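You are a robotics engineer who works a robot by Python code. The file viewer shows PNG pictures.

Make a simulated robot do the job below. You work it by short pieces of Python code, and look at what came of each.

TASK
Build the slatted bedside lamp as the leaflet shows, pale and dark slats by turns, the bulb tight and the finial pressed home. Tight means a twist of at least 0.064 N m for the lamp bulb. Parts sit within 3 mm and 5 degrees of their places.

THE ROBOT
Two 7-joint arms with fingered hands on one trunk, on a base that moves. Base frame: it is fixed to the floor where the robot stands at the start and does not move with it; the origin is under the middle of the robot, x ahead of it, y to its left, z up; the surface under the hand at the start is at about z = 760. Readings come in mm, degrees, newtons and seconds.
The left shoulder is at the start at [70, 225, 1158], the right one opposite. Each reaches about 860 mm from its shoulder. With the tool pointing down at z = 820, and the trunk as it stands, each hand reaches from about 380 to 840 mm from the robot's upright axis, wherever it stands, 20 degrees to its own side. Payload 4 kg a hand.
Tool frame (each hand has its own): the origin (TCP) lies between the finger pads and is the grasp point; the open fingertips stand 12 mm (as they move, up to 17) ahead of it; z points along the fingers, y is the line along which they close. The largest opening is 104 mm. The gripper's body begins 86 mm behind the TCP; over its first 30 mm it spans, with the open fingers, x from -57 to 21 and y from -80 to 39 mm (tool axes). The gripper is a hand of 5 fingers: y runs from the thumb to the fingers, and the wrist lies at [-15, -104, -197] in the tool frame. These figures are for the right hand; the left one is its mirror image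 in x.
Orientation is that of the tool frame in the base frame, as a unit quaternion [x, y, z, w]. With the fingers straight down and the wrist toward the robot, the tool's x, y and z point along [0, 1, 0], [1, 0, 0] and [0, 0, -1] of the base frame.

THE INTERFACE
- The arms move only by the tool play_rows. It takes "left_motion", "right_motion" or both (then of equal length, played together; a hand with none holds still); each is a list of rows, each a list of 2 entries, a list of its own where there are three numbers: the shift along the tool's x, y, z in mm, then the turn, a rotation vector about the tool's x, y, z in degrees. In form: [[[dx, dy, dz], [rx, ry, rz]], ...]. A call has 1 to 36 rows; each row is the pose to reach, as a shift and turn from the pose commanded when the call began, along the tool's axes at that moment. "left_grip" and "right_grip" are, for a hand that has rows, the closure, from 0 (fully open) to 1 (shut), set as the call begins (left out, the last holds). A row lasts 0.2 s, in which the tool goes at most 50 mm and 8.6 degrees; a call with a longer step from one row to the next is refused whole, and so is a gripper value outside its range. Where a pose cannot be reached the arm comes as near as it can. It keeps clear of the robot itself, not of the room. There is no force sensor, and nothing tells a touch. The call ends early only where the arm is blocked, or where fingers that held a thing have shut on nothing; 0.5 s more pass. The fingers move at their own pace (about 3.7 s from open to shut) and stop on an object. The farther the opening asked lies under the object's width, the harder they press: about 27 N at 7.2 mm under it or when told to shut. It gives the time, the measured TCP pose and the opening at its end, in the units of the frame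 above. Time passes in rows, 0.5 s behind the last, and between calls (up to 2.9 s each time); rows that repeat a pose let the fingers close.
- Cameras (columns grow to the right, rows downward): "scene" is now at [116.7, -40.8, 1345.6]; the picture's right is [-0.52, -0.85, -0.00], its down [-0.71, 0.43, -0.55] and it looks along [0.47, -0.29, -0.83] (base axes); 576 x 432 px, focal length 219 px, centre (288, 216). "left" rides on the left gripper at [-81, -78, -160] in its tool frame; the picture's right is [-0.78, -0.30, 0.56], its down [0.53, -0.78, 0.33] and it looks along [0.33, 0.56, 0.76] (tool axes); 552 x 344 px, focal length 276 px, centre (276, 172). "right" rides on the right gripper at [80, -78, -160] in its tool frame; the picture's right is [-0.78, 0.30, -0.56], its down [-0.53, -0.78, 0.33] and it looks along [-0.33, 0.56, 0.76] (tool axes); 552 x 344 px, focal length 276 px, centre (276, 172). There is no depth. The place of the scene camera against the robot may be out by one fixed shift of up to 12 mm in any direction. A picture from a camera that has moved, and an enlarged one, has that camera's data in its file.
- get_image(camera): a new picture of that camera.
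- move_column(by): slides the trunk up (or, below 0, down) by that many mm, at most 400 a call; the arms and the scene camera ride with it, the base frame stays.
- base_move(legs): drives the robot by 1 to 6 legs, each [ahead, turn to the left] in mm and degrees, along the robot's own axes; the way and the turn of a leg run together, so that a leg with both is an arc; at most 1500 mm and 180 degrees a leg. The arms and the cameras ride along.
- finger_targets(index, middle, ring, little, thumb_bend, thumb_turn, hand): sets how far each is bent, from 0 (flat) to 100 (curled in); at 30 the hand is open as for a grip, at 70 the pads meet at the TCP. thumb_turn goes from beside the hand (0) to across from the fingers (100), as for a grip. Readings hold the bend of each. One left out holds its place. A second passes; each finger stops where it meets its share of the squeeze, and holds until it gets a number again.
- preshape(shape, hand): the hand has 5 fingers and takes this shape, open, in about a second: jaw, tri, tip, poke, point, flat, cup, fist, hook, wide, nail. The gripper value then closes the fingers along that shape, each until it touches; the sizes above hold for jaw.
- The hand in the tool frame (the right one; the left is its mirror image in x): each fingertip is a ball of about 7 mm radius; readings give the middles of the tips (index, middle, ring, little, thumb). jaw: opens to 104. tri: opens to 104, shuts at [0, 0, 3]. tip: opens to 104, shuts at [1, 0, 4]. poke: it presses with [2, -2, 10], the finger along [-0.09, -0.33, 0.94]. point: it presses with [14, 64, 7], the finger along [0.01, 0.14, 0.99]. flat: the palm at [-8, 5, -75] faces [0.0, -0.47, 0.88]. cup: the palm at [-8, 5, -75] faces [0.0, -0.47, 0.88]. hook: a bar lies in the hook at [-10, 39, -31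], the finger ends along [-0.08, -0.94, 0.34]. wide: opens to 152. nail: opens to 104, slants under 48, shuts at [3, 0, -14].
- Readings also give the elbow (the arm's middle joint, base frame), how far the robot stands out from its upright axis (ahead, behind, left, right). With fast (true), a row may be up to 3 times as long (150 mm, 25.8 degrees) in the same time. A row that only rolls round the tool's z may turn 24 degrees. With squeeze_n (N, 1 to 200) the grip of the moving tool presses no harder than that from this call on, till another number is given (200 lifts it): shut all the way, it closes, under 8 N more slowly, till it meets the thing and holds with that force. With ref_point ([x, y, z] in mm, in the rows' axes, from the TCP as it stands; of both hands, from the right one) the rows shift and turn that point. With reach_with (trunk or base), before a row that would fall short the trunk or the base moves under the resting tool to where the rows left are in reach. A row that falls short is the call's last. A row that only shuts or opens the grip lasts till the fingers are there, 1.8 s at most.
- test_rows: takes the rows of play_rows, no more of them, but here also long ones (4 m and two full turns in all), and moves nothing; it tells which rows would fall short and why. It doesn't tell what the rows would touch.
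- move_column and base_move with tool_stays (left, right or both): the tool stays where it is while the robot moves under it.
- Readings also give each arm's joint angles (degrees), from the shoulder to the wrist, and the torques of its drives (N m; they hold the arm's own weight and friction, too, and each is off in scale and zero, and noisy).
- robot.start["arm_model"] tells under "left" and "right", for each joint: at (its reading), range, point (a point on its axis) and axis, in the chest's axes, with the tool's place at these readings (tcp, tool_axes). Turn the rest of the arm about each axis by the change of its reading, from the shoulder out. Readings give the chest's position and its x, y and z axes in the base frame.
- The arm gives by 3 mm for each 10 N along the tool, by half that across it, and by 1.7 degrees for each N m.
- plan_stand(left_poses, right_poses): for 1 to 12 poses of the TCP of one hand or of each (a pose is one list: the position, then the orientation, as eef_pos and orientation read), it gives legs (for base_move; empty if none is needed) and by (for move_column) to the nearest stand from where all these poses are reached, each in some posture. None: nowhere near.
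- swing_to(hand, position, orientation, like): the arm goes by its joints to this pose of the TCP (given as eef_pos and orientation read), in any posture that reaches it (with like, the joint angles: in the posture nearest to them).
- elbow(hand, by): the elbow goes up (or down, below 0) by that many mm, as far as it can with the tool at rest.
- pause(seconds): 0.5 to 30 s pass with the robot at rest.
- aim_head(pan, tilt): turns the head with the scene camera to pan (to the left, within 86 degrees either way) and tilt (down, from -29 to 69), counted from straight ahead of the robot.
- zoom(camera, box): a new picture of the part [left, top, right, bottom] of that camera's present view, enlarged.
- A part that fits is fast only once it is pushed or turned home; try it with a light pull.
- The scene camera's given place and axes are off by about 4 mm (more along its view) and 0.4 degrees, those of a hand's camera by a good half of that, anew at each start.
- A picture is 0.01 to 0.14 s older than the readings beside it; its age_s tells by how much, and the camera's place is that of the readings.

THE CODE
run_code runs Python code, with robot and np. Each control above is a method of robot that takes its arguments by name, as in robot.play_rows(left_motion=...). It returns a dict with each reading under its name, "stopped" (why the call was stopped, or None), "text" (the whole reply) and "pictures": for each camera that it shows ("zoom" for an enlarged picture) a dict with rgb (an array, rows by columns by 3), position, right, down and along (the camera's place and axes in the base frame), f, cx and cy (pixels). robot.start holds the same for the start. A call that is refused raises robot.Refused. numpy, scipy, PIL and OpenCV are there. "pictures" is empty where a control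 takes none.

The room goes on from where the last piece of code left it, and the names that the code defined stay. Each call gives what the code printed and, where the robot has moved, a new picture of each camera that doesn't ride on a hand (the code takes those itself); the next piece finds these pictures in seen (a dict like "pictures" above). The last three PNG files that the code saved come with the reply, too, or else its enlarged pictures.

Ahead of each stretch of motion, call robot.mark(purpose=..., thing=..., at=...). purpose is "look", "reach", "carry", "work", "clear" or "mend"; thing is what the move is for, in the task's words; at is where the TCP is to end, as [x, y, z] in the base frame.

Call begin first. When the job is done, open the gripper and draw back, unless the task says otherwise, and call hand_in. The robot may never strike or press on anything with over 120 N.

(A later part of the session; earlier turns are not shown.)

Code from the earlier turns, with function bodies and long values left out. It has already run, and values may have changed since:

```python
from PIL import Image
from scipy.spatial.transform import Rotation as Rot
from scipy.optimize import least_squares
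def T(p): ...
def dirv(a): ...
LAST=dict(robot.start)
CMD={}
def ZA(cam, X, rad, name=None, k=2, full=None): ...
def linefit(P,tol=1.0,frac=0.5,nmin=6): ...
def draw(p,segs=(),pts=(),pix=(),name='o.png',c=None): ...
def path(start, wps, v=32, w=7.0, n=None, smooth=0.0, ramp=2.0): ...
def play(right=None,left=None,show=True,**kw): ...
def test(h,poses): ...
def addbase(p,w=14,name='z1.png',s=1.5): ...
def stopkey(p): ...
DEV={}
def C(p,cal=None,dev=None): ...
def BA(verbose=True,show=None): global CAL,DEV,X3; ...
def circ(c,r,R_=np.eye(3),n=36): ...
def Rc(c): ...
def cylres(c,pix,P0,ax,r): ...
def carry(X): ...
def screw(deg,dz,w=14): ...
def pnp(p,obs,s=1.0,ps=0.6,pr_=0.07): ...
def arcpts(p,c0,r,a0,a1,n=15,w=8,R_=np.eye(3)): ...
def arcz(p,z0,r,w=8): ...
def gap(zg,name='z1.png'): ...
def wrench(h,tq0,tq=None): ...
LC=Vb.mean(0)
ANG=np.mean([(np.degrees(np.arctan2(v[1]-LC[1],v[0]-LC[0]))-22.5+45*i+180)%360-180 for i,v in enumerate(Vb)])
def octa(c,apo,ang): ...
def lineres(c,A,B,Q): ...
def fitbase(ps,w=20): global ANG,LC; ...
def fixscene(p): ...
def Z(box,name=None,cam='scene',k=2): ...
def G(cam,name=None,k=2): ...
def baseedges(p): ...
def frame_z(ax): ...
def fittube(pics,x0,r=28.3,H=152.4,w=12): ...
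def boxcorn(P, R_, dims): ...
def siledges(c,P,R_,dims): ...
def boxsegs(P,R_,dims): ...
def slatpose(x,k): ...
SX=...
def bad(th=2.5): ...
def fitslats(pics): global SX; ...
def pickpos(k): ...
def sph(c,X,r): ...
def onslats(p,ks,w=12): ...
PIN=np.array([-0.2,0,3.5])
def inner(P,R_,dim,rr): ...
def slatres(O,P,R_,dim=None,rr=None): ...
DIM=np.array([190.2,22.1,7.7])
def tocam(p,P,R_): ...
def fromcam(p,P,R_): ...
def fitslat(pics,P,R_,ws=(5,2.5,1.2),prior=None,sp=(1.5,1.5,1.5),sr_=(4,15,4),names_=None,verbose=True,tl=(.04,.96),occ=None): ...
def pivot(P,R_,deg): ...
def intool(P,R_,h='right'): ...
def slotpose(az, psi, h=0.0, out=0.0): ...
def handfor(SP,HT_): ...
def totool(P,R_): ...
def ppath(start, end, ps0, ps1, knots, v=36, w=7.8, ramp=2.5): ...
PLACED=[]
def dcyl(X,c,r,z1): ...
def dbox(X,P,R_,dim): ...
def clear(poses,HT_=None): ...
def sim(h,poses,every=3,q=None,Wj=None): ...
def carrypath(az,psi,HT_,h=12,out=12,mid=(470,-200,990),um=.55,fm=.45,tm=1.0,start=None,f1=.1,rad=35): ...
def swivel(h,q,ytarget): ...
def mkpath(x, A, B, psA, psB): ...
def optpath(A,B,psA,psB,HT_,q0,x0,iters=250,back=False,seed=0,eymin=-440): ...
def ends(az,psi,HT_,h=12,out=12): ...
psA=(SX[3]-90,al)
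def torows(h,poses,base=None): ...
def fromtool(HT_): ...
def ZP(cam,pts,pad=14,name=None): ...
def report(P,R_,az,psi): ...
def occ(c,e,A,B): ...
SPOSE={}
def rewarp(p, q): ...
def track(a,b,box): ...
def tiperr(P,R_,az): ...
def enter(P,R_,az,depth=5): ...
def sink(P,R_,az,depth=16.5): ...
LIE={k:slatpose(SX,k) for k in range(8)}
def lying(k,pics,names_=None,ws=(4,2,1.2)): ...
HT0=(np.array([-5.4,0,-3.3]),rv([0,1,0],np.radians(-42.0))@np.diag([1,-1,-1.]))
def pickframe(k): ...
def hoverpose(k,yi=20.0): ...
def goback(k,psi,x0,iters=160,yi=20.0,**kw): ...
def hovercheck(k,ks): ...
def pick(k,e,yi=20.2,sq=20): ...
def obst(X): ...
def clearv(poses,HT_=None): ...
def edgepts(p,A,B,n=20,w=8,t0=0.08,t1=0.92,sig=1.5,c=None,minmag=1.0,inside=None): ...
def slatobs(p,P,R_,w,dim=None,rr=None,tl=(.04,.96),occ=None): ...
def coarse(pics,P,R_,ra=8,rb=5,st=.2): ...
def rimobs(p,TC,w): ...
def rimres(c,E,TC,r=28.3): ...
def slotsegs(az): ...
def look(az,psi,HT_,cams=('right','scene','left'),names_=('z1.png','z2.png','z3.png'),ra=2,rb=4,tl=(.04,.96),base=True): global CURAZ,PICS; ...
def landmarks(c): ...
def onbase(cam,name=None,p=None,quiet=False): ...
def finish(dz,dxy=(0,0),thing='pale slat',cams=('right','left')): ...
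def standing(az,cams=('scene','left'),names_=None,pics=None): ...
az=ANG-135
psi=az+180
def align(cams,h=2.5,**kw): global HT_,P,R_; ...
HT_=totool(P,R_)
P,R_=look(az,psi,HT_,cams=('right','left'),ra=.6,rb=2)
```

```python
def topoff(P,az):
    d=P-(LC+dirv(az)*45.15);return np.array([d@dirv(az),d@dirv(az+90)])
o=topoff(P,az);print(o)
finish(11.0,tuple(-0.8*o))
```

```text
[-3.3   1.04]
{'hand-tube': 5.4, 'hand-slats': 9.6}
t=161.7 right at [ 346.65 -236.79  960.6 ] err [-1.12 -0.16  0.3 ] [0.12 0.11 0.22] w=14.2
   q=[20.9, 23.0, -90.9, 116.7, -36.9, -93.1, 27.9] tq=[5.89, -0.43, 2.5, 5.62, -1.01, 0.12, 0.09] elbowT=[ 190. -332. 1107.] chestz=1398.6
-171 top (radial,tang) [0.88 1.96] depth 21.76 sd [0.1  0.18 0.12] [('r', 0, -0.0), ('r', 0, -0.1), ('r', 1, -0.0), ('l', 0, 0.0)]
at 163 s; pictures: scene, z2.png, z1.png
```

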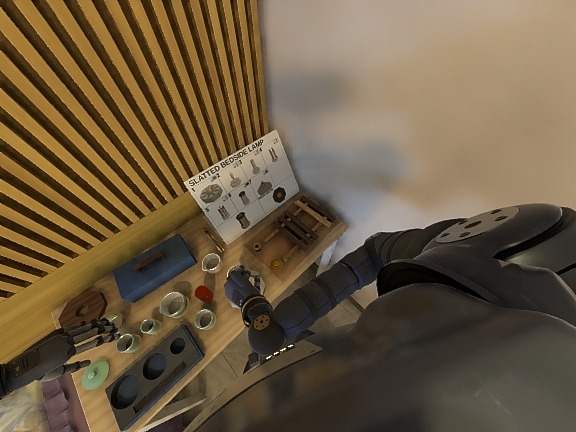

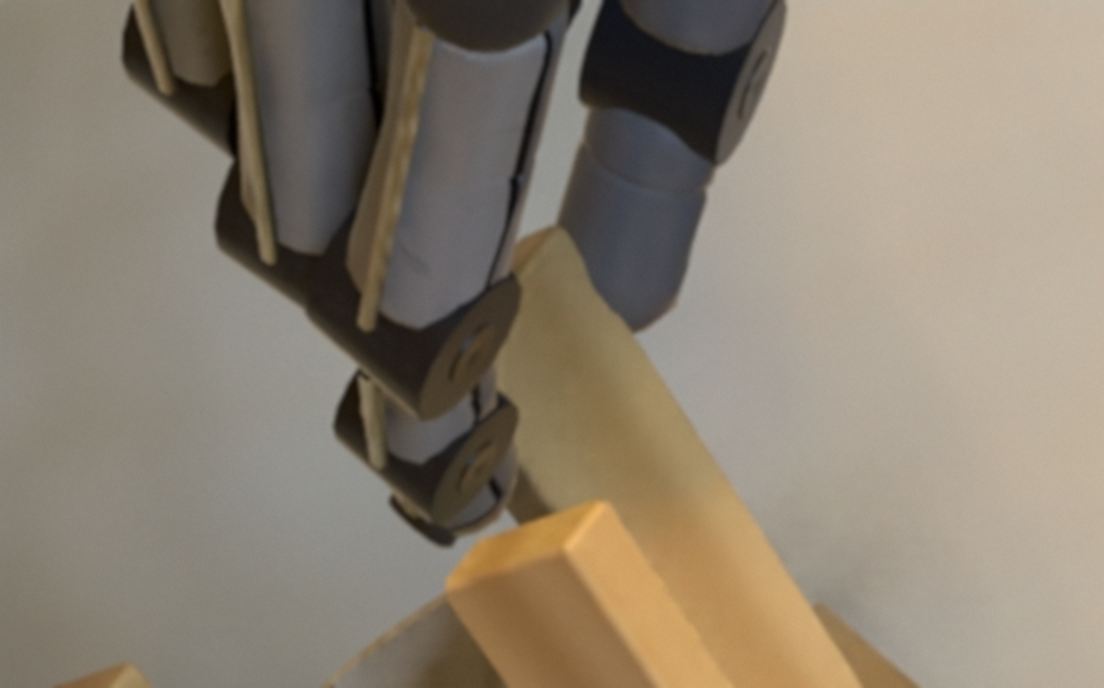

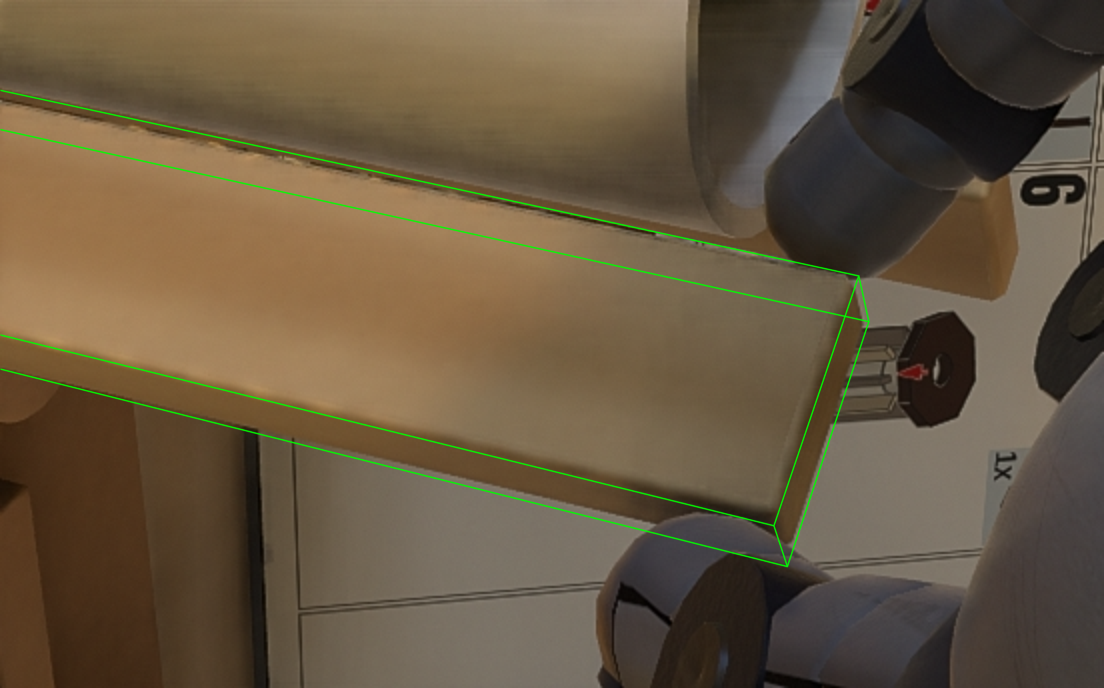

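```python
pts=sum([list(boxcorn(*LIE[k],DIM).values()) for k in LIE],[])
a=ZP('scene',pts,15)
for k in list(LIE): lying(k,[a])
draw(a,sum([boxsegs(*LIE[j],DIM) for j in LIE],[]),name='z1.png')
Image.fromarray(a['rgb']).save('z2.png')
```

```text
slat: change [ 0.03 -1.   -0.   -0.    0.01  1.08] tip [ 425.92 -522.2   779.21] sd [0.13 0.2  0.07] rot sd [0.02 0.02 0.11]
    [('s', 0, 36, 0.1), ('s', 0, 34, 0.1), ('s', 1, 9, -0.13), ('s', 1, 9, -0.64)]
slat 2 off its start place [ 0.03 -1.17  0.  ] 1.08
slat: change [-0.14 -0.23 -0.   -0.    0.01  0.09] tip [ 412.55 -559.67  779.21] sd [0.14 0.23 0.07] rot sd [0.02 0.02 0.12]
    [('s', 0, 34, 0.13), ('s', 0, 34, 0.12), ('s', 1, 7, -0.13), ('s', 1, 7, -0.67)]
slat 3 off its start place [-0.14 -0.25  0.  ] 0.09
slat: change [-0.79  0.21 -0.    0.    0.01 -0.19] tip [ 399.32 -595.16  779.21] sd [0.15 0.21 0.07] rot sd [0.02 0.02 0.1 ]
    [('s', 0, 15, -0.13), ('s', 0, 15, -0.51), ('s', 1, 9, -0.78), ('s', 1, 7, -0.17)]
slat 4 off its start place [-0.79  0.24 -0.  ] -0.19
slat: change [-0.07 -2.42 -0.    0.    0.01  1.28] tip [ 375.7  -664.06  779.21] sd [0.11 0.2  0.07] rot sd [0.02 0.02 0.11]
    [('s', 0, 36, -0.01), ('s', 0, 36, -0.02), ('s', 1, 9, -0.14), ('s', 1, 9, -0.16)]
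slat 6 off its start place [-0.07 -2.62  0.  ] 1.28
slat: change [-1.06  0.26 -0.    0.    0.    0.07] tip [ 361.96 -700.12  779.21] sd [0.16 0.29 0.07] rot sd [0.02 0.02 0.16]
    [('s', 0, 36, -0.21), ('s', 0, 31, -0.21), ('s', 1, 7, -0.97), ('s', 1, 8, -0.11)]
slat 7 off its start place [-1.06  0.25 -0.  ] 0.07
at 163 s; pictures: z1.png, z2.png
```

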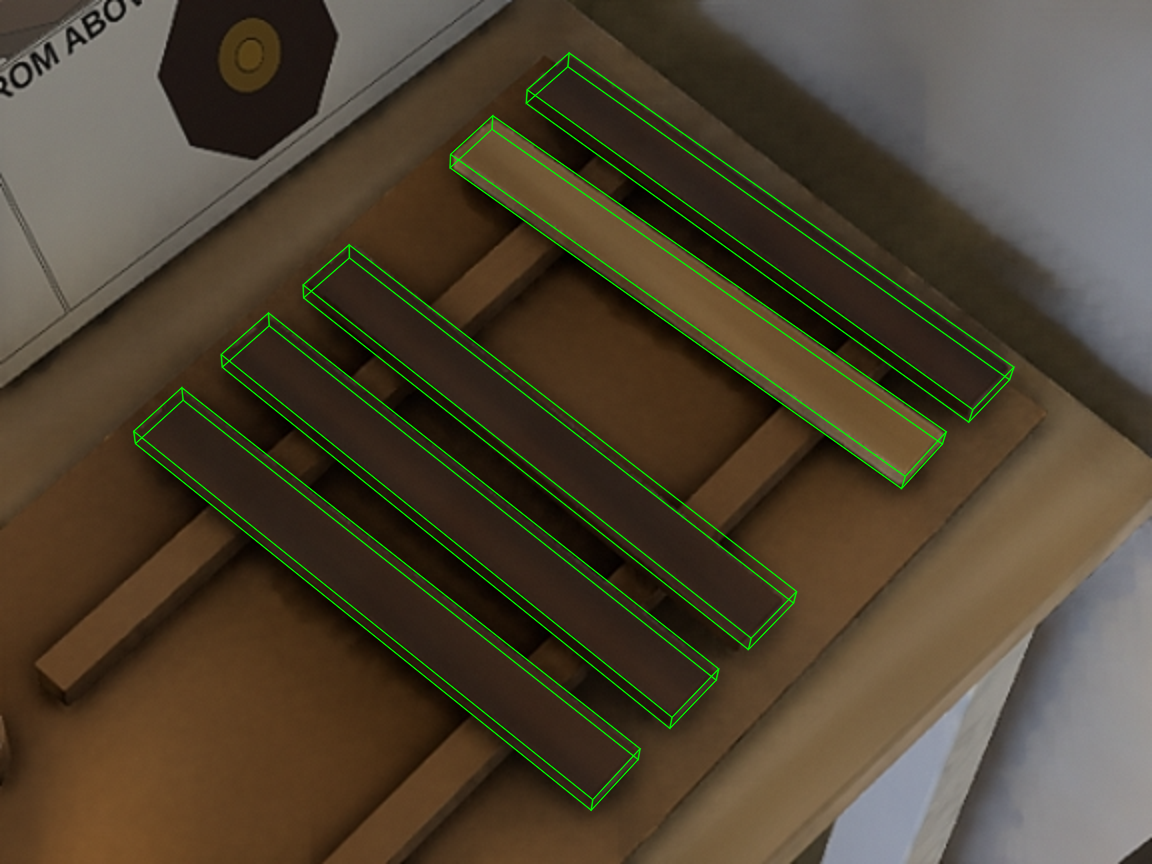

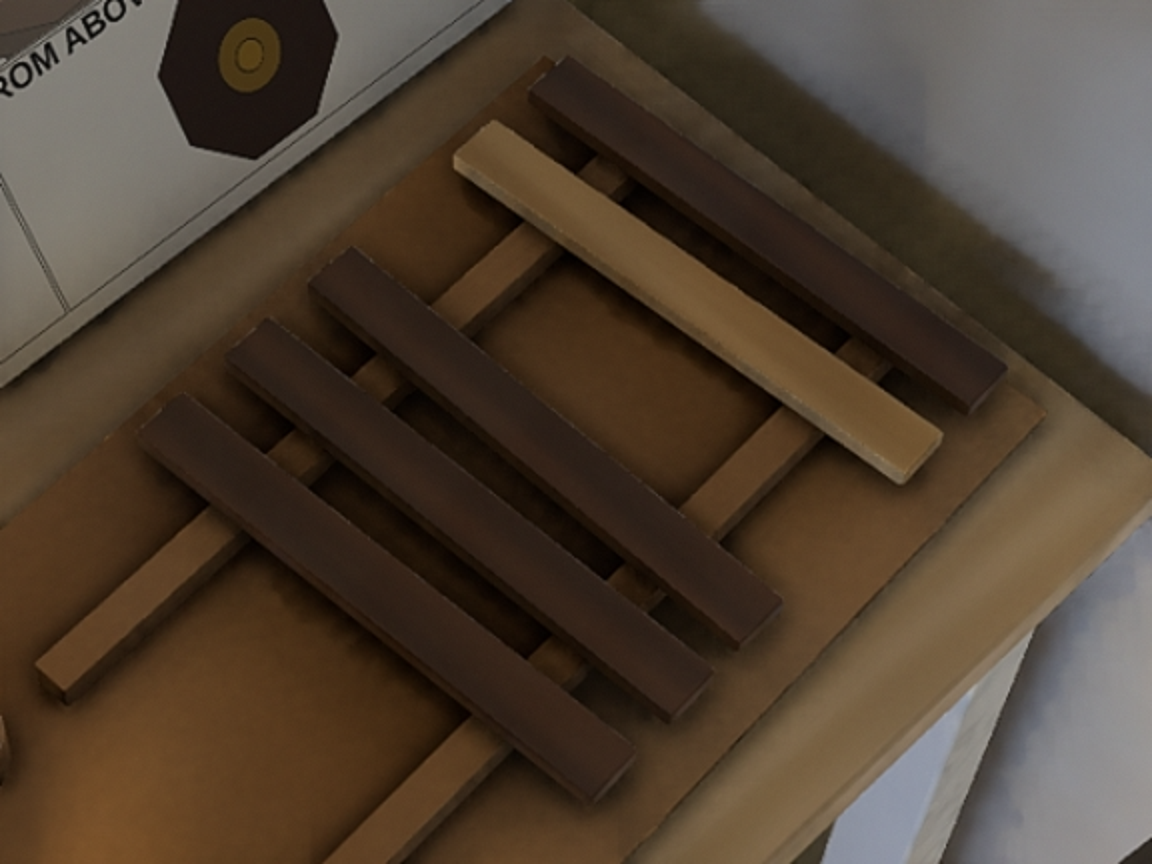

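```python
P0,R0=slatpose(SX,4);LIE[4]=(P0+R0[:,1]*5,Rot.from_euler('z',-1.8,degrees=True).as_matrix()@R0);lying(4,[a],ws=(2.5,1.5,1.0))
print([round(pickframe(k)[1],1) for k in LIE])
pp=goback(6,psi,[400,-330,950,.25,.45,410,-110,1000,.6,.75,-5,-5,8,.92,.93],220,yi=18.7)
print(np.array([T(p) for p,_ in pp]).round())
test('right',pp)
```

```text
slat: change [-0.78 -0.99 -0.    0.    0.01  0.3 ] tip [ 399.04 -595.69  779.21] sd [0.16 0.29 0.07] rot sd [0.02 0.02 0.17]
    [('s', 0, 23, -0.39), ('s', 0, 31, -0.3), ('s', 1, 9, -0.88), ('s', 1, 7, -0.12)]
slat 4 off its start place [-0.81  3.99 -0.  ] -1.5
[np.float64(14.6), np.float64(11.4), 99, np.float64(12.7), 99]
24.4 22 {'ey': -413, 'er': np.float64(0.0), 'mg': 10, 'j6': 28, 'dq': 8, 'q': array([-15.,  24.,  -5.,  78., -41., -28., 139.])} [ 402.53 -178.35  959.05    0.57    0.5   407.58 -152.16  973.78    0.72    0.77  -13.64  -29.61    4.8     0.84    0.92] {'hand-tube': (26, 0), 'hand-table': (23, 21), 'hand-slats': (10, 0), 'hand-lying': (9, 21)}
[[ 413.  -82.  963.]
 [ 413.  -82.  970.]
 [ 413.  -84.  978.]
 [ 412.  -91.  982.]
 [ 412. -103.  984.]
 [ 411. -116.  985.]
 [ 410. -133.  982.]
 [ 408. -149.  975.]
 [ 407. -158.  971.]
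 [ 405. -164.  968.]
 [ 404. -170.  964.]
 [ 403. -178.  959.]
 [ 403. -195.  951.]
 [ 404. -221.  940.]
 [ 406. -249.  928.]
 [ 408. -278.  915.]
 [ 410. -309.  901.]
 [ 412. -340.  887.]
 [ 414. -371.  873.]
 [ 417. -403.  858.]
 [ 419. -435.  842.]
 [ 421. -465.  825.]
 [ 422. -479.  808.]
 [ 422. -479.  801.]]
24 rows: every row is in reach
at 163 s; pictures: scene
```

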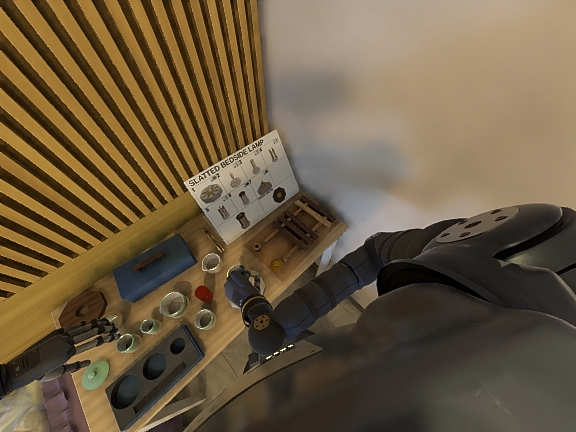

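```python
robot.mark(purpose='reach',thing='pale slat',at=pp[-1][0].round().tolist())
play(right=pp)
e_,a_=hovercheck(6,[3,7])
lying(6,[a_],ws=(2,1.2,.9));lying(4,[a_],ws=(2,1.2,.9));lying(2,[a_],ws=(2,1.2,.9))
onbase('left',quiet=True)
for a0 in list(PLACED): SPOSE[round(a0)]=standing(a0)
print([round(pickframe(k)[1],1) for k in LIE])
```

```text
t=168.4 right at [ 201.74 -605.62  800.82] err [-0.18 -0.09 -0.15] [0.05 0.18 0.36] w=23.2
   q=[-15.3, 24.3, -5.1, 77.8, -40.1, -28.2, 139.0] tq=[3.25, 7.04, 2.73, 5.45, -0.38, 0.02, -0.07] elbowT=[  19. -316. 1104.] chestz=1398.3
onslats [ 0.27  0.26 -2.93 -0.   -0.    0.  ] 4 0.5
TCP by camera - commanded, (along,left,up): [-0.8   1.55  1.4 ] [0.3, 19.4, 4.1] [0.0, -19.3, 3.1]
slat: change [-1.38 -0.06  0.   -0.   -0.01  0.03] tip [ 374.4  -663.58  779.25] sd [0.13 0.21 0.07] rot sd [0.02 0.02 0.13]
    [('r', 0, 36, 0.14), ('r', 0, 32, 0.14), ('r', 1, 8, 0.08), ('r', 1, 9, 0.68)]
slat 6 off its start place [-1.45 -2.71  0.  ] 1.31
slat: change [ 0.29  0.82  0.   -0.   -0.   -0.42] tip [ 399.12 -596.28  779.21] sd [0.21 0.33 0.07] rot sd [0.02 0.02 0.31]
    [('r', 0, 15, -0.0), ('r', 1, 9, 0.0)]
slat 4 off its start place [-0.5   4.87 -0.  ] -1.92
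Traceback (most recent call last):
  File "code95", line 4, in <module>
    lying(6,[a_],ws=(2,1.2,.9));lying(4,[a_],ws=(2,1.2,.9));lying(2,[a_],ws=(2,1.2,.9))
                                                            ~~~~~^^^^^^^^^^^^^^^^^^^^^^
  File "code75", line 14, in lying
    P,R_=fitslat(pics,*LIE[k],ws=ws,sp=(2,3,.02),sr_=(.02,.02,2),names_=names_);LIE[k]=(P,R_)
         ~~~~~~~^^^^^^^^^^^^^^^^^^^^^^^^^^^^^^^^^^^^^^^^^^^^^^^^^^^^^^^^^^^^^^^
  File "code57", line 15, in fitslat
    so=least_squares(res,np.zeros(6),diff_step=None,jac='3-point');x=x+so.x
  File "code57", line 12, in res
    r=slatres(O,*pose(y));r=np.concatenate([[e[:len(e)//2].mean(),e[len(e)//2:].mean()] for e in r])/0.15
                            ~~~~~~~~~~~~~~^^^^^^^^^^^^^^^^^^^^^^^^^^^^^^^^^^^^^^^^^^^^^^^^^^^^^^^^^^
ValueError: need at least one array to concatenate
at 168 s; pictures: scene, z1.png, z2.png
```

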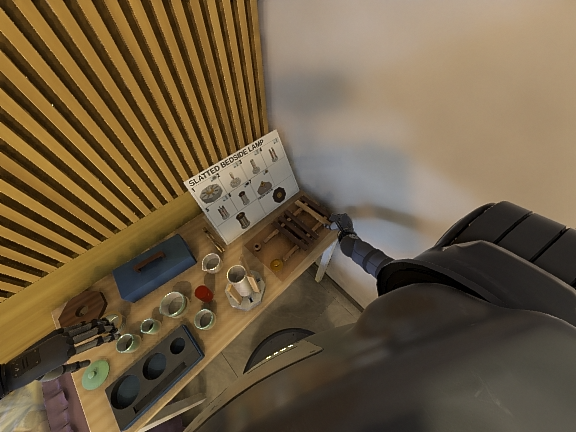

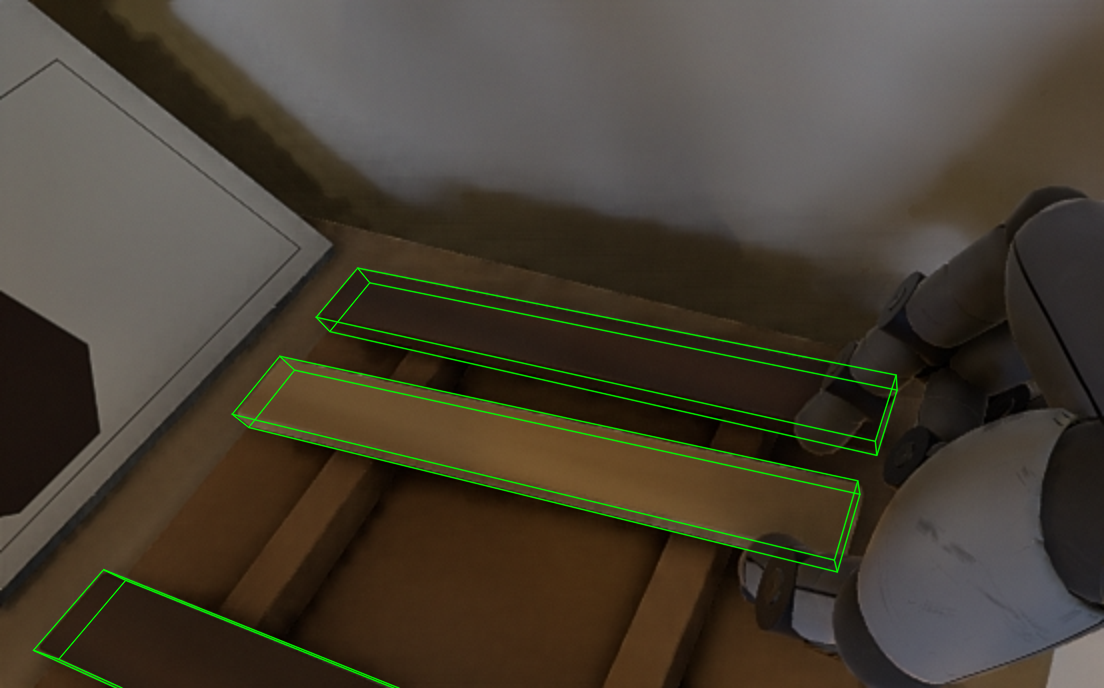

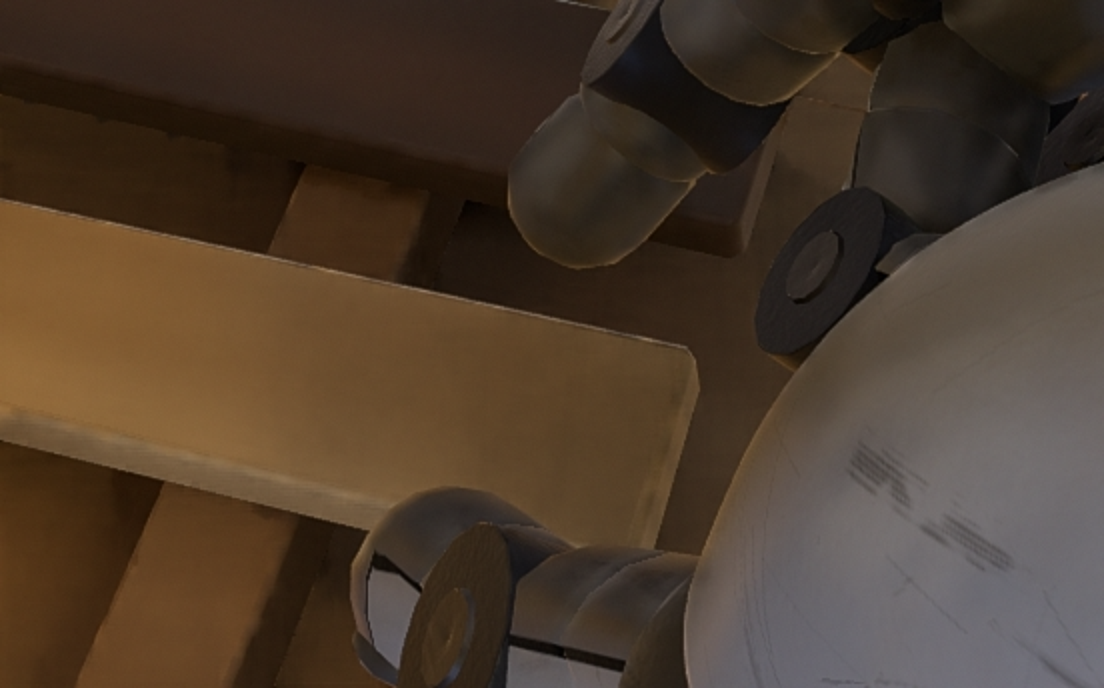

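```python
def onslats(p,ks,w=12):
    k=stopkey(p);DEV.pop(k,None);c=C(p);O=[]
    for j in ks:
        P,R_=LIE[j];K=boxcorn(P,R_,DIM)
        for a,b,ax in siledges(c,P,R_,DIM):
            if ax==2: continue
            L=linefit(edgepts(p,K[a],K[b],w=w,n=16 if ax==0 else 10,t0=.05 if ax==0 else .15,t1=.95 if ax==0 else .85,c=c),nmin=6)
            if L is not None: O.append((K[a],K[b],L[2]))
    def res(x):
        c=C(p,dev={k:x});return np.concatenate([lineres(c,A,B,Q)/2 for A,B,Q in O]+[x[:3]/.8,x[3:]/.08])
    so=least_squares(res,np.zeros(6),loss='soft_l1');DEV[k]=so.x;print('onslats',so.x,len(O),round(float(np.median(np.abs(so.fun[:-6]))*2),2))
lying(6,[a],ws=(3,1.5,1))
e_,a_=hovercheck(6,[6])
onbase('left',quiet=True)
for a0 in list(PLACED): SPOSE[round(a0)]=standing(a0)
print([round(pickframe(k)[1],1) for k in LIE])
ZA('scene',LC+[0,0,80],130,'z3.png')
```

```text
slat: change [ 1.37  0.04 -0.    0.    0.01 -0.02] tip [ 375.7  -664.02  779.23] sd [0.11 0.2  0.07] rot sd [0.02 0.02 0.11]
    [('s', 0, 36, -0.02), ('s', 0, 36, -0.02), ('s', 1, 9, -0.15), ('s', 1, 9, -0.18)]
slat 6 off its start place [-0.08 -2.64  0.  ] 1.3
onslats [-0.74  0.03 -2.49 -0.01 -0.04 -0.01] 4 0.82
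TCP by camera - commanded, (along,left,up): [0.31 1.43 1.3 ] [0.3, 19.4, 4.1] [0.0, -19.3, 3.1]
-80 top (radial,tang) [-0.11 -0.17] depth 22.24 sd [0.13 0.07 0.11] [('s', 0, -0.2), ('s', 0, -0.1), ('s', 1, 0.0), ('l', 0, -0.0), ('l', 1, -0.0)]
100 top (radial,tang) [-0.02 -0.08] depth 22.02 sd [0.1  0.1  0.13] [('s', 0, -0.1), ('s', 0, -0.1), ('l', 0, -0.0), ('l', 0, -0.0), ('l', 1, -0.0)]
-171 top (radial,tang) [-0.07  0.3 ] depth 22.15 sd [0.12 0.1  0.12] [('s', 0, -0.2), ('s', 0, -0.0), ('s', 1, 0.2), ('l', 0, 0.1), ('l', 1, -0.0)]
[np.float64(14.6), np.float64(10.6), 99, np.float64(12.7), 99]
at 168 s; pictures: z1.png, z2.png, z3.png
```

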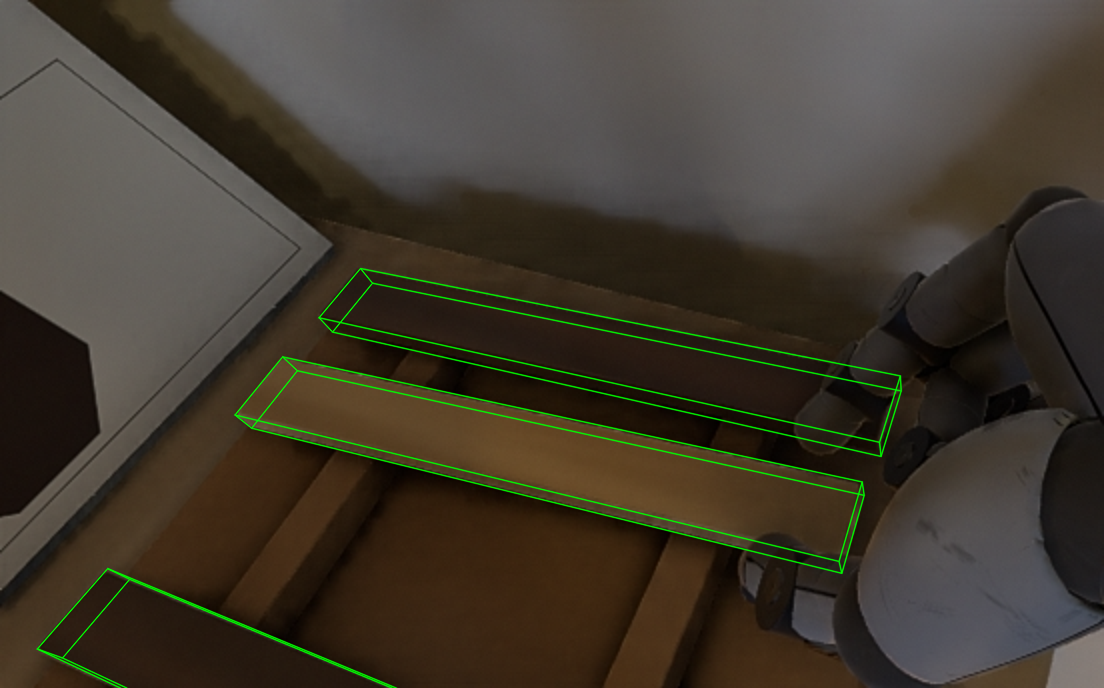

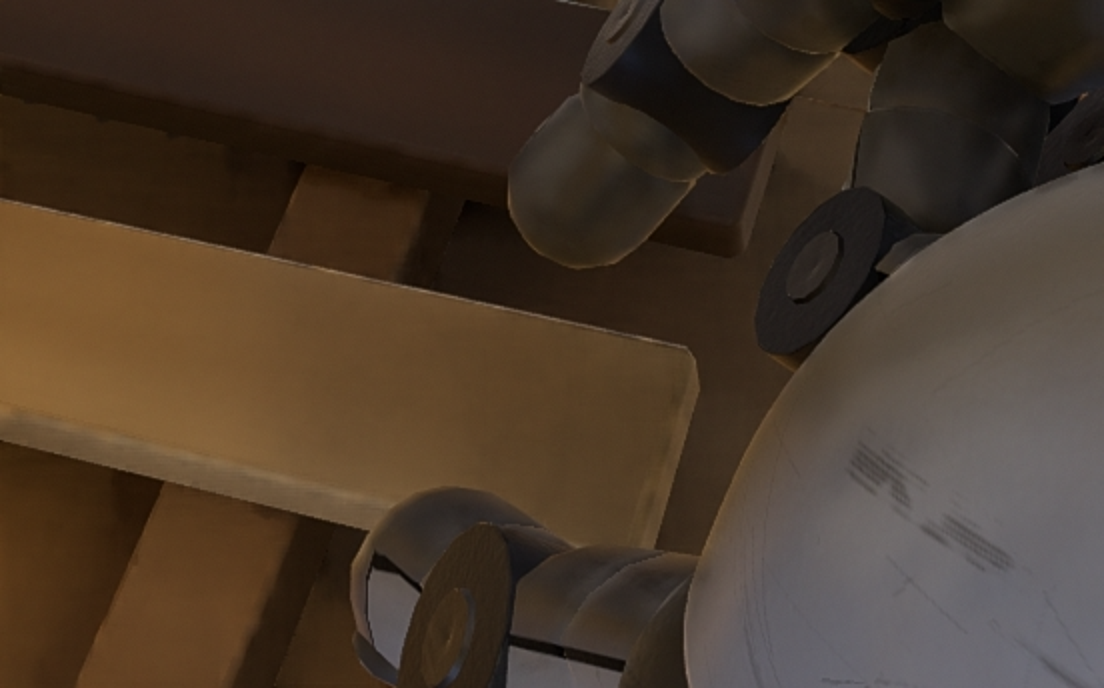

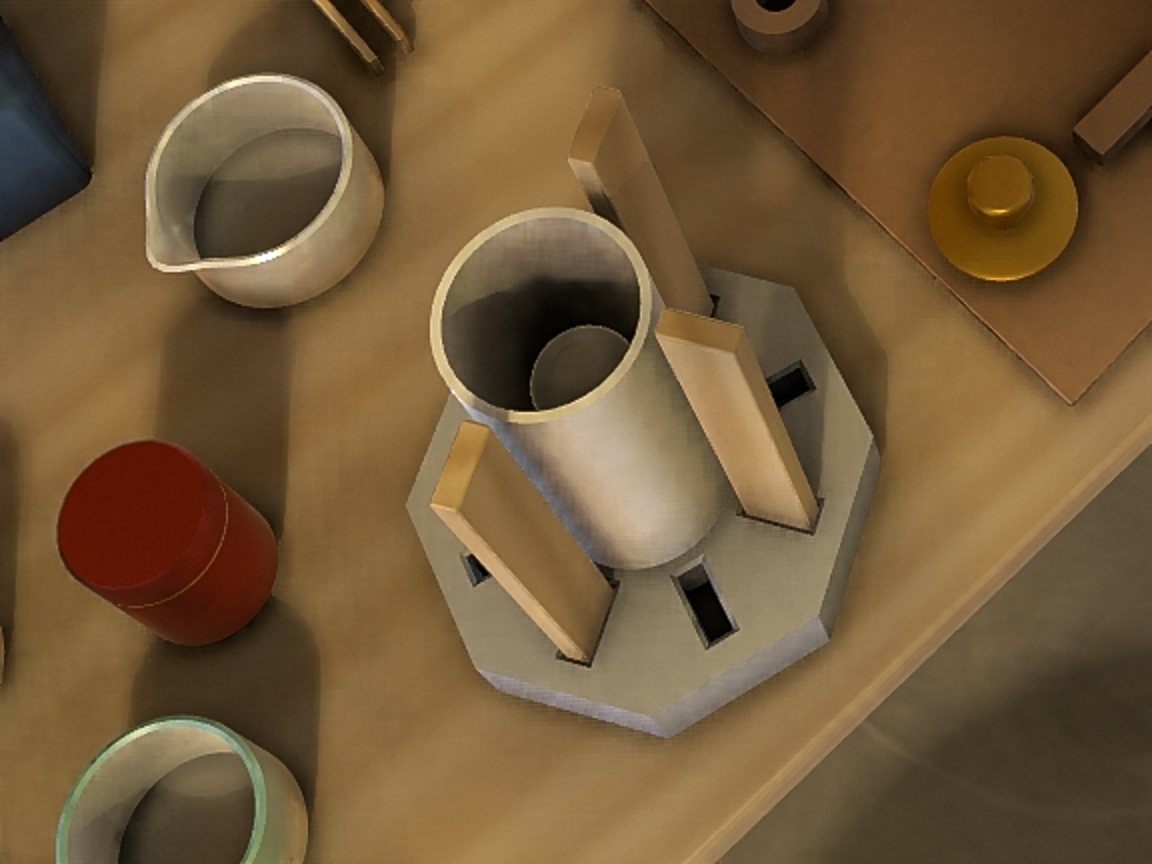

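```python
robot.mark(purpose='reach',thing='pale slat',at=pickframe(6)[0].round().tolist())
e_=e_-slatpose(SX,0)[1][:,0]*0.6
pick(6,e_,yi=19.3)
```

```text
gap 12.7
t=171.6 right at [ 203.19 -602.32  781.89] err [0.   0.46 1.23] [0.06 0.25 0.35] w=16.8
   q=[-13.6, 21.2, -3.3, 72.7, -46.0, -24.7, 141.5] tq=[3.94, 6.06, 2.64, 4.91, -0.51, 0.13, 0.03] elbowT=[  30. -305. 1096.] chestz=1398.2
[2.6, 15.2, 4.0] [-1.0, -15.2, 3.2]
at 172 s; pictures: scene, z1.png, z2.png, z3.png
```

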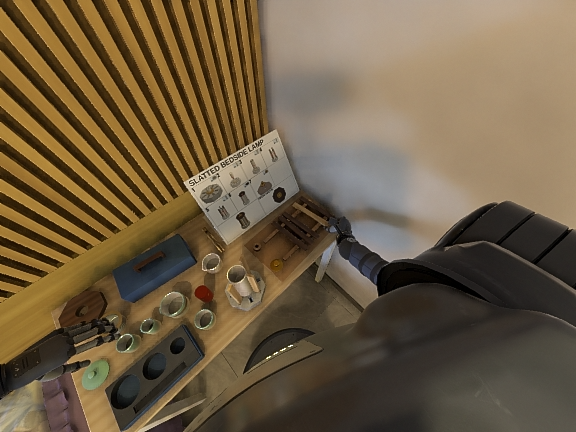

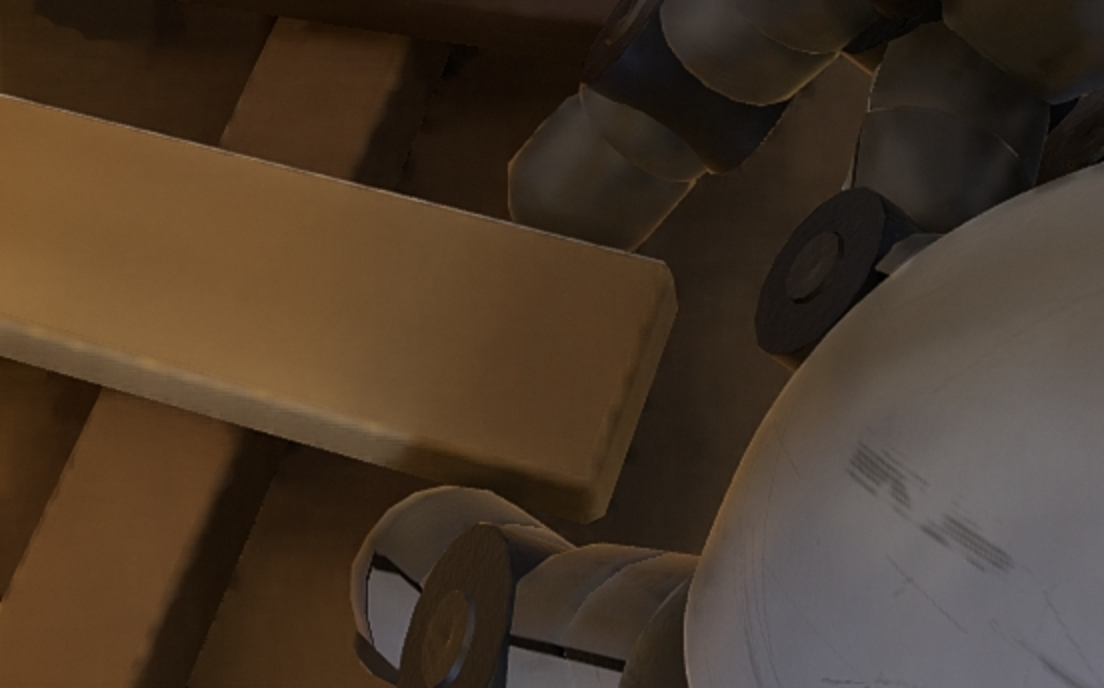

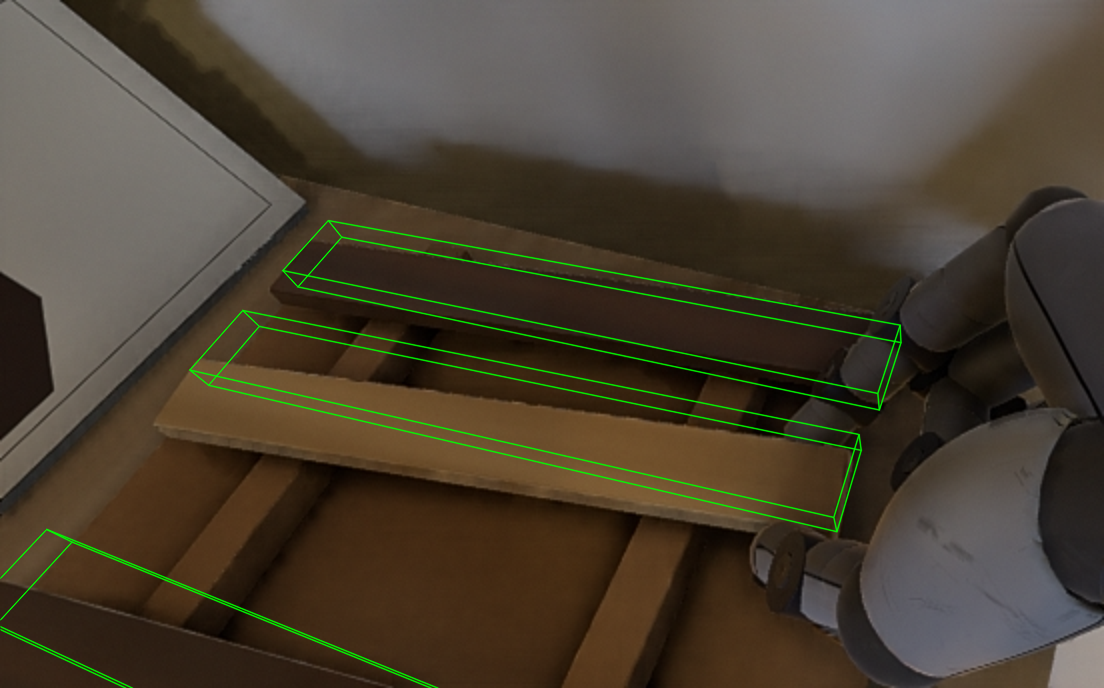

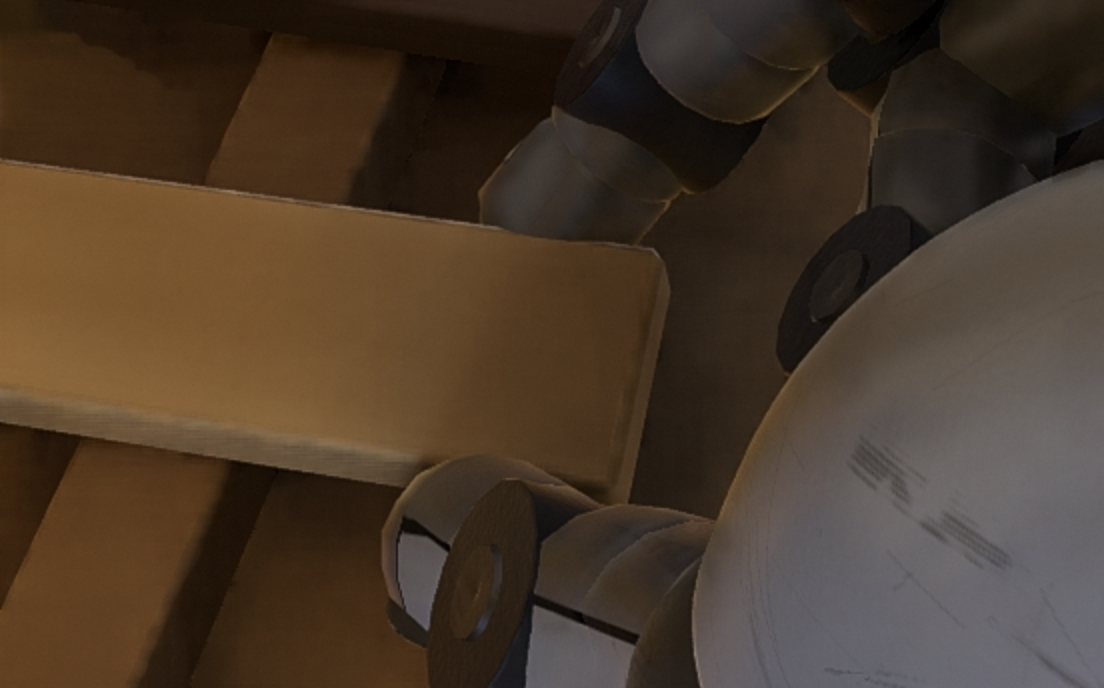

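```python
a=ZP('scene',pts,15)
P6,R6=LIE[6];LIE[6]=(P6+R6[:,1]*5,Rot.from_euler('z',4.5,degrees=True).as_matrix()@R6);lying(6,[a],ws=(6,3,1.5,1));lying(7,[a],ws=(4,2,1.2))
draw(a,sum([boxsegs(*LIE[j],DIM) for j in LIE],[]),name='z1.png')
print(*intool(*LIE[6]));print(*intool(*fromtool(HT0)))
H6=totool(*LIE[6])
```

```text
slat: change [-0.04 -1.44 -0.   -0.    0.   -0.31] tip [ 380.73 -647.24  779.22] sd [0.1  0.27 0.07] rot sd [0.02 0.02 0.15]
    [('s', 0, 35, 0.22), ('s', 0, 35, 0.2), ('s', 1, 7, -0.05), ('s', 1, 9, -0.07)]
slat 6 off its start place [-0.1   0.98  0.  ] 5.49
slat: change [ 1.6  -1.61  0.   -0.   -0.    1.41] tip [ 364.36 -697.94  779.21] sd [0.15 0.21 0.07] rot sd [0.02 0.02 0.1 ]
    [('s', 0, 14, -0.38), ('s', 0, 14, -0.43), ('s', 1, 7, -0.01)]
slat 7 off its start place [ 0.54 -1.57 -0.  ] 1.48
end in tool [-6.24  0.98 -3.69] alpha 42.0 side -5.49 width axis [-0.071, -0.995, -0.064] pinch in slat [ 9.35  0.08 -1.3 ]
end in tool [-5.4  0.  -3.3] alpha 42.0 side -0.0 width axis [0.0, -1.0, -0.0] pinch in slat [ 8.41  0.   -1.57]
at 172 s; pictures: z1.png
```

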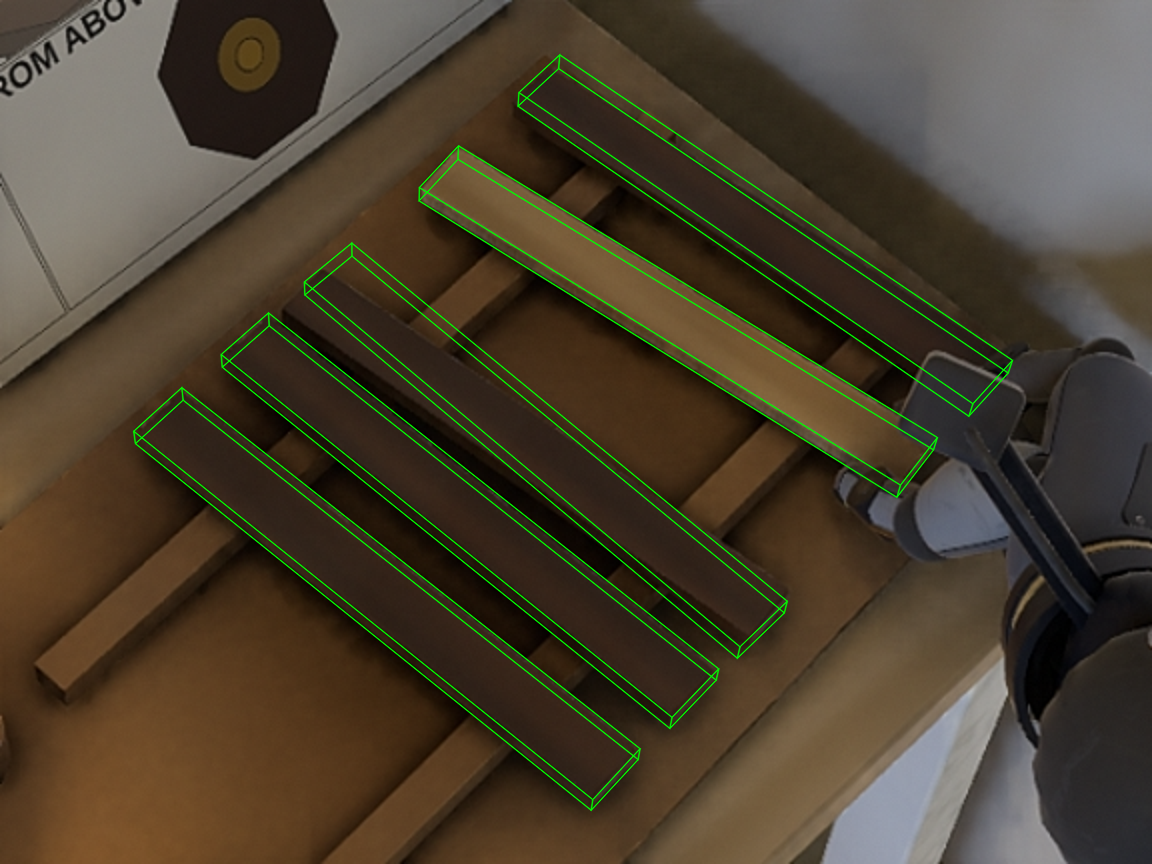

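```python
P4,R4=LIE[4];LIE[4]=(P4-R4[:,1]*2,Rot.from_euler('z',5,degrees=True).as_matrix()@R4);lying(4,[a],ws=(4,2,1.2))
del LIE[6]
def withside(HT,sd):
    Rz=Rot.from_rotvec(HT[1][:,2]*np.radians(-sd)).as_matrix();return PIN+Rz@(HT[0]-PIN),Rz@HT[1]
az,psi=ANG+45,ANG+45
HT_=withside((HT0[0]+[-.7,0,0],HT0[1]),-3);print(*intool(*fromtool(HT_)))
B,psB=ends(az,psi,HT_,8,12)
xa,pa=optpath(CMD['right'],B,psA,psB,HT_,LAST['right_joint angles'],[480,-330,990,.25,.45,545,-190,1000,.7,.7,5,-28,16,.95,.95],300)
print(np.array([np.r_[T(p),T(p+r@(HT_[0]+HT_[1][:,0]*190))] for p,r in pa]).round())
test('right',pa)
```

```text
slat: change [ 0.31 -2.92 -0.    0.    0.01  0.66] tip [ 403.81 -583.34  779.19] sd [0.13 0.24 0.07] rot sd [0.02 0.02 0.11]
    [('s', 0, 20, -0.07), ('s', 0, 30, -0.09), ('s', 1, 8, -0.17), ('s', 1, 9, -0.47)]
slat 4 off its start place [-0.09 -0.14 -0.  ] 3.74
end in tool [-6.09  0.47 -3.29] alpha 42.0 side -3.0 width axis [-0.039, -0.999, -0.035] pinch in slat [ 8.93  0.   -1.11]
31.4 23 {'ey': -426, 'er': np.float64(0.0), 'mg': 10, 'j6': 26, 'dq': 11, 'q': array([ 38.,  11., -95., 105., -23., -95.,  34.])} [ 474.19 -358.11  924.51    0.31    0.36  514.23 -193.79 1000.      0.57    0.69    8.46  -28.14    9.64    0.87    0.89] {'hand-tube': (29, 22), 'hand-table': (10, 0), 'hand-slats': (30, 16), 'hand-lying': (4, 0), 'slat-tube': (18, 22), 'slat-base': (8, 22), 'slat-table': (14, 0), 'slat-slats': (27, 16), 'slat-holder': (35, 9), 'slat-lying': (18, 0)}
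[[ 423. -475.  788.  605. -455.  786.]
 [ 423. -475.  809.  605. -455.  806.]
 [ 428. -465.  838.  608. -433.  824.]
 [ 436. -448.  858.  610. -399.  828.]
 [ 444. -430.  874.  609. -365.  828.]
 [ 452. -412.  888.  606. -332.  826.]
 [ 461. -392.  901.  600. -301.  825.]
 [ 469. -372.  915.  592. -272.  824.]
 [ 477. -349.  931.  584. -244.  825.]
 [ 486. -322.  948.  575. -216.  828.]
 [ 494. -293.  966.  567. -189.  833.]
 [ 502. -262.  982.  559. -164.  837.]
 [ 509. -230.  994.  550. -140.  840.]
 [ 514. -198. 1000.  542. -117.  838.]
 [ 517. -167. 1000.  533.  -95.  832.]
 [ 520. -136.  999.  527.  -72.  827.]
 [ 522. -105.  998.  521.  -51.  823.]
 [ 522.  -78.  996.  515.  -33.  819.]
 [ 519.  -57.  994.  510.  -23.  815.]
 [ 513.  -42.  992.  505.  -21.  810.]
 [ 506.  -33.  988.  502.  -24.  805.]
 [ 501.  -29.  985.  500.  -28.  802.]
 [ 499.  -28.  984.  500.  -30.  801.]]
23 rows: every row is in reach
at 172 s; pictures: scene
```

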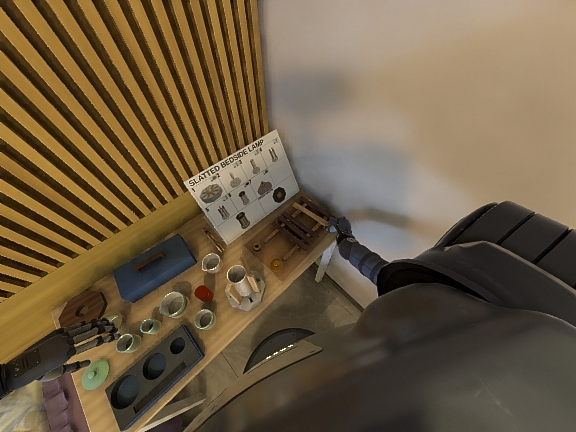

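```python
cv=clearv(pa,HT_);print({n:round(float(d.min())) for n,d in cv.items()})
ok=any('jug' in n or 'pitch' in n for n in cv)
print(ok)
if ok:
    robot.mark(purpose='carry',thing='pale slat',at=(pa[-1][0]-[0,0,25]-dirv(az)*12).round().tolist())
    play(right=pa)
    onbase('left',quiet=True); P,R_=look(az,psi,HT_,cams=('right','left'),ra=2.4,rb=5)
    print(LAST['right_fingertips'][0],LAST['right_fingertips'][4])
    draw(PICS[0],boxsegs(P,R_,DIM)+slotsegs(az),name='z2.png');draw(PICS[1],boxsegs(P,R_,DIM)+slotsegs(az),name='z3.png')
```

```text
{'hand-tube': 29, 'hand-base': 180, 'hand-wall': 43, 'hand-leaf': 195, 'hand-fin': 171, 'hand-table': 10, 'hand-can': 155, 'hand-jug': 176, 'hand-slats': 30, 'hand-cup': 189, 'hand-left': 129, 'hand-holder': 195, 'hand-lying': 4, 'slat-tube': 18, 'slat-base': 8, 'slat-wall': 80, 'slat-leaf': 44, 'slat-fin': 95, 'slat-table': 14, 'slat-can': 47, 'slat-jug': 43, 'slat-slats': 27, 'slat-cup': 87, 'slat-left': 207, 'slat-holder': 35, 'slat-lying': 18}
True
t=176.7 right at [ 447.7  -219.61  984.42] err [-0.15  1.36  0.33] [0.3  0.28 0.29] w=16.5
   q=[37.2, 10.9, -94.6, 105.2, -23.1, -94.6, 32.8] tq=[9.64, -3.34, 4.5, 4.59, -0.94, 0.03, 0.09] elbowT=[ 285. -284. 1134.] chestz=1398.2
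right dev [ 1.16  0.16 -1.17  0.    0.06  0.1 ] res [-0.2  0.1  1.3 -0.8 -1.5]
coarse [ 0.  -2.4 -2.4] 6.26
slat: change [ 1.78 -0.65  2.93  0.95  0.79  0.33] tip [ 454.05 -213.36  799.19] sd [0.08 0.1  0.09] rot sd [0.76 0.08 0.06]
    [('r', 0, 32, 0.04), ('r', 0, 33, 0.05), ('r', 1, 9, -0.06), ('l', 0, 33, 0.13), ('l', 0, 33, 0.11), ('l', 1, 8, -0.07), ('l', 1, 9, 0.02), ('r', 0, 13, 0.13), ('r', 0, 15, 0.04), ('r', 1, 9, -0.03), ('l', 0, 14, 0.01), ('l', 0, 8, 0.1), ('l', 1, 9, -0.03)]
tip (radial,tang,up) [19.26  8.11  6.56] rot (twist,pivot,side) [ 0.96 -1.63 -2.05]
end in tool [-3.02  0.78 -4.23] alpha 40.38 side -0.93 width axis [-0.001, -1.0, -0.024] pinch in slat [ 7.17  0.59 -4.07]
[3.7, 15.3, 4.0] [4.0, -14.4, 2.8]
at 177 s; pictures: scene, z1.png, z2.png, z3.png
```

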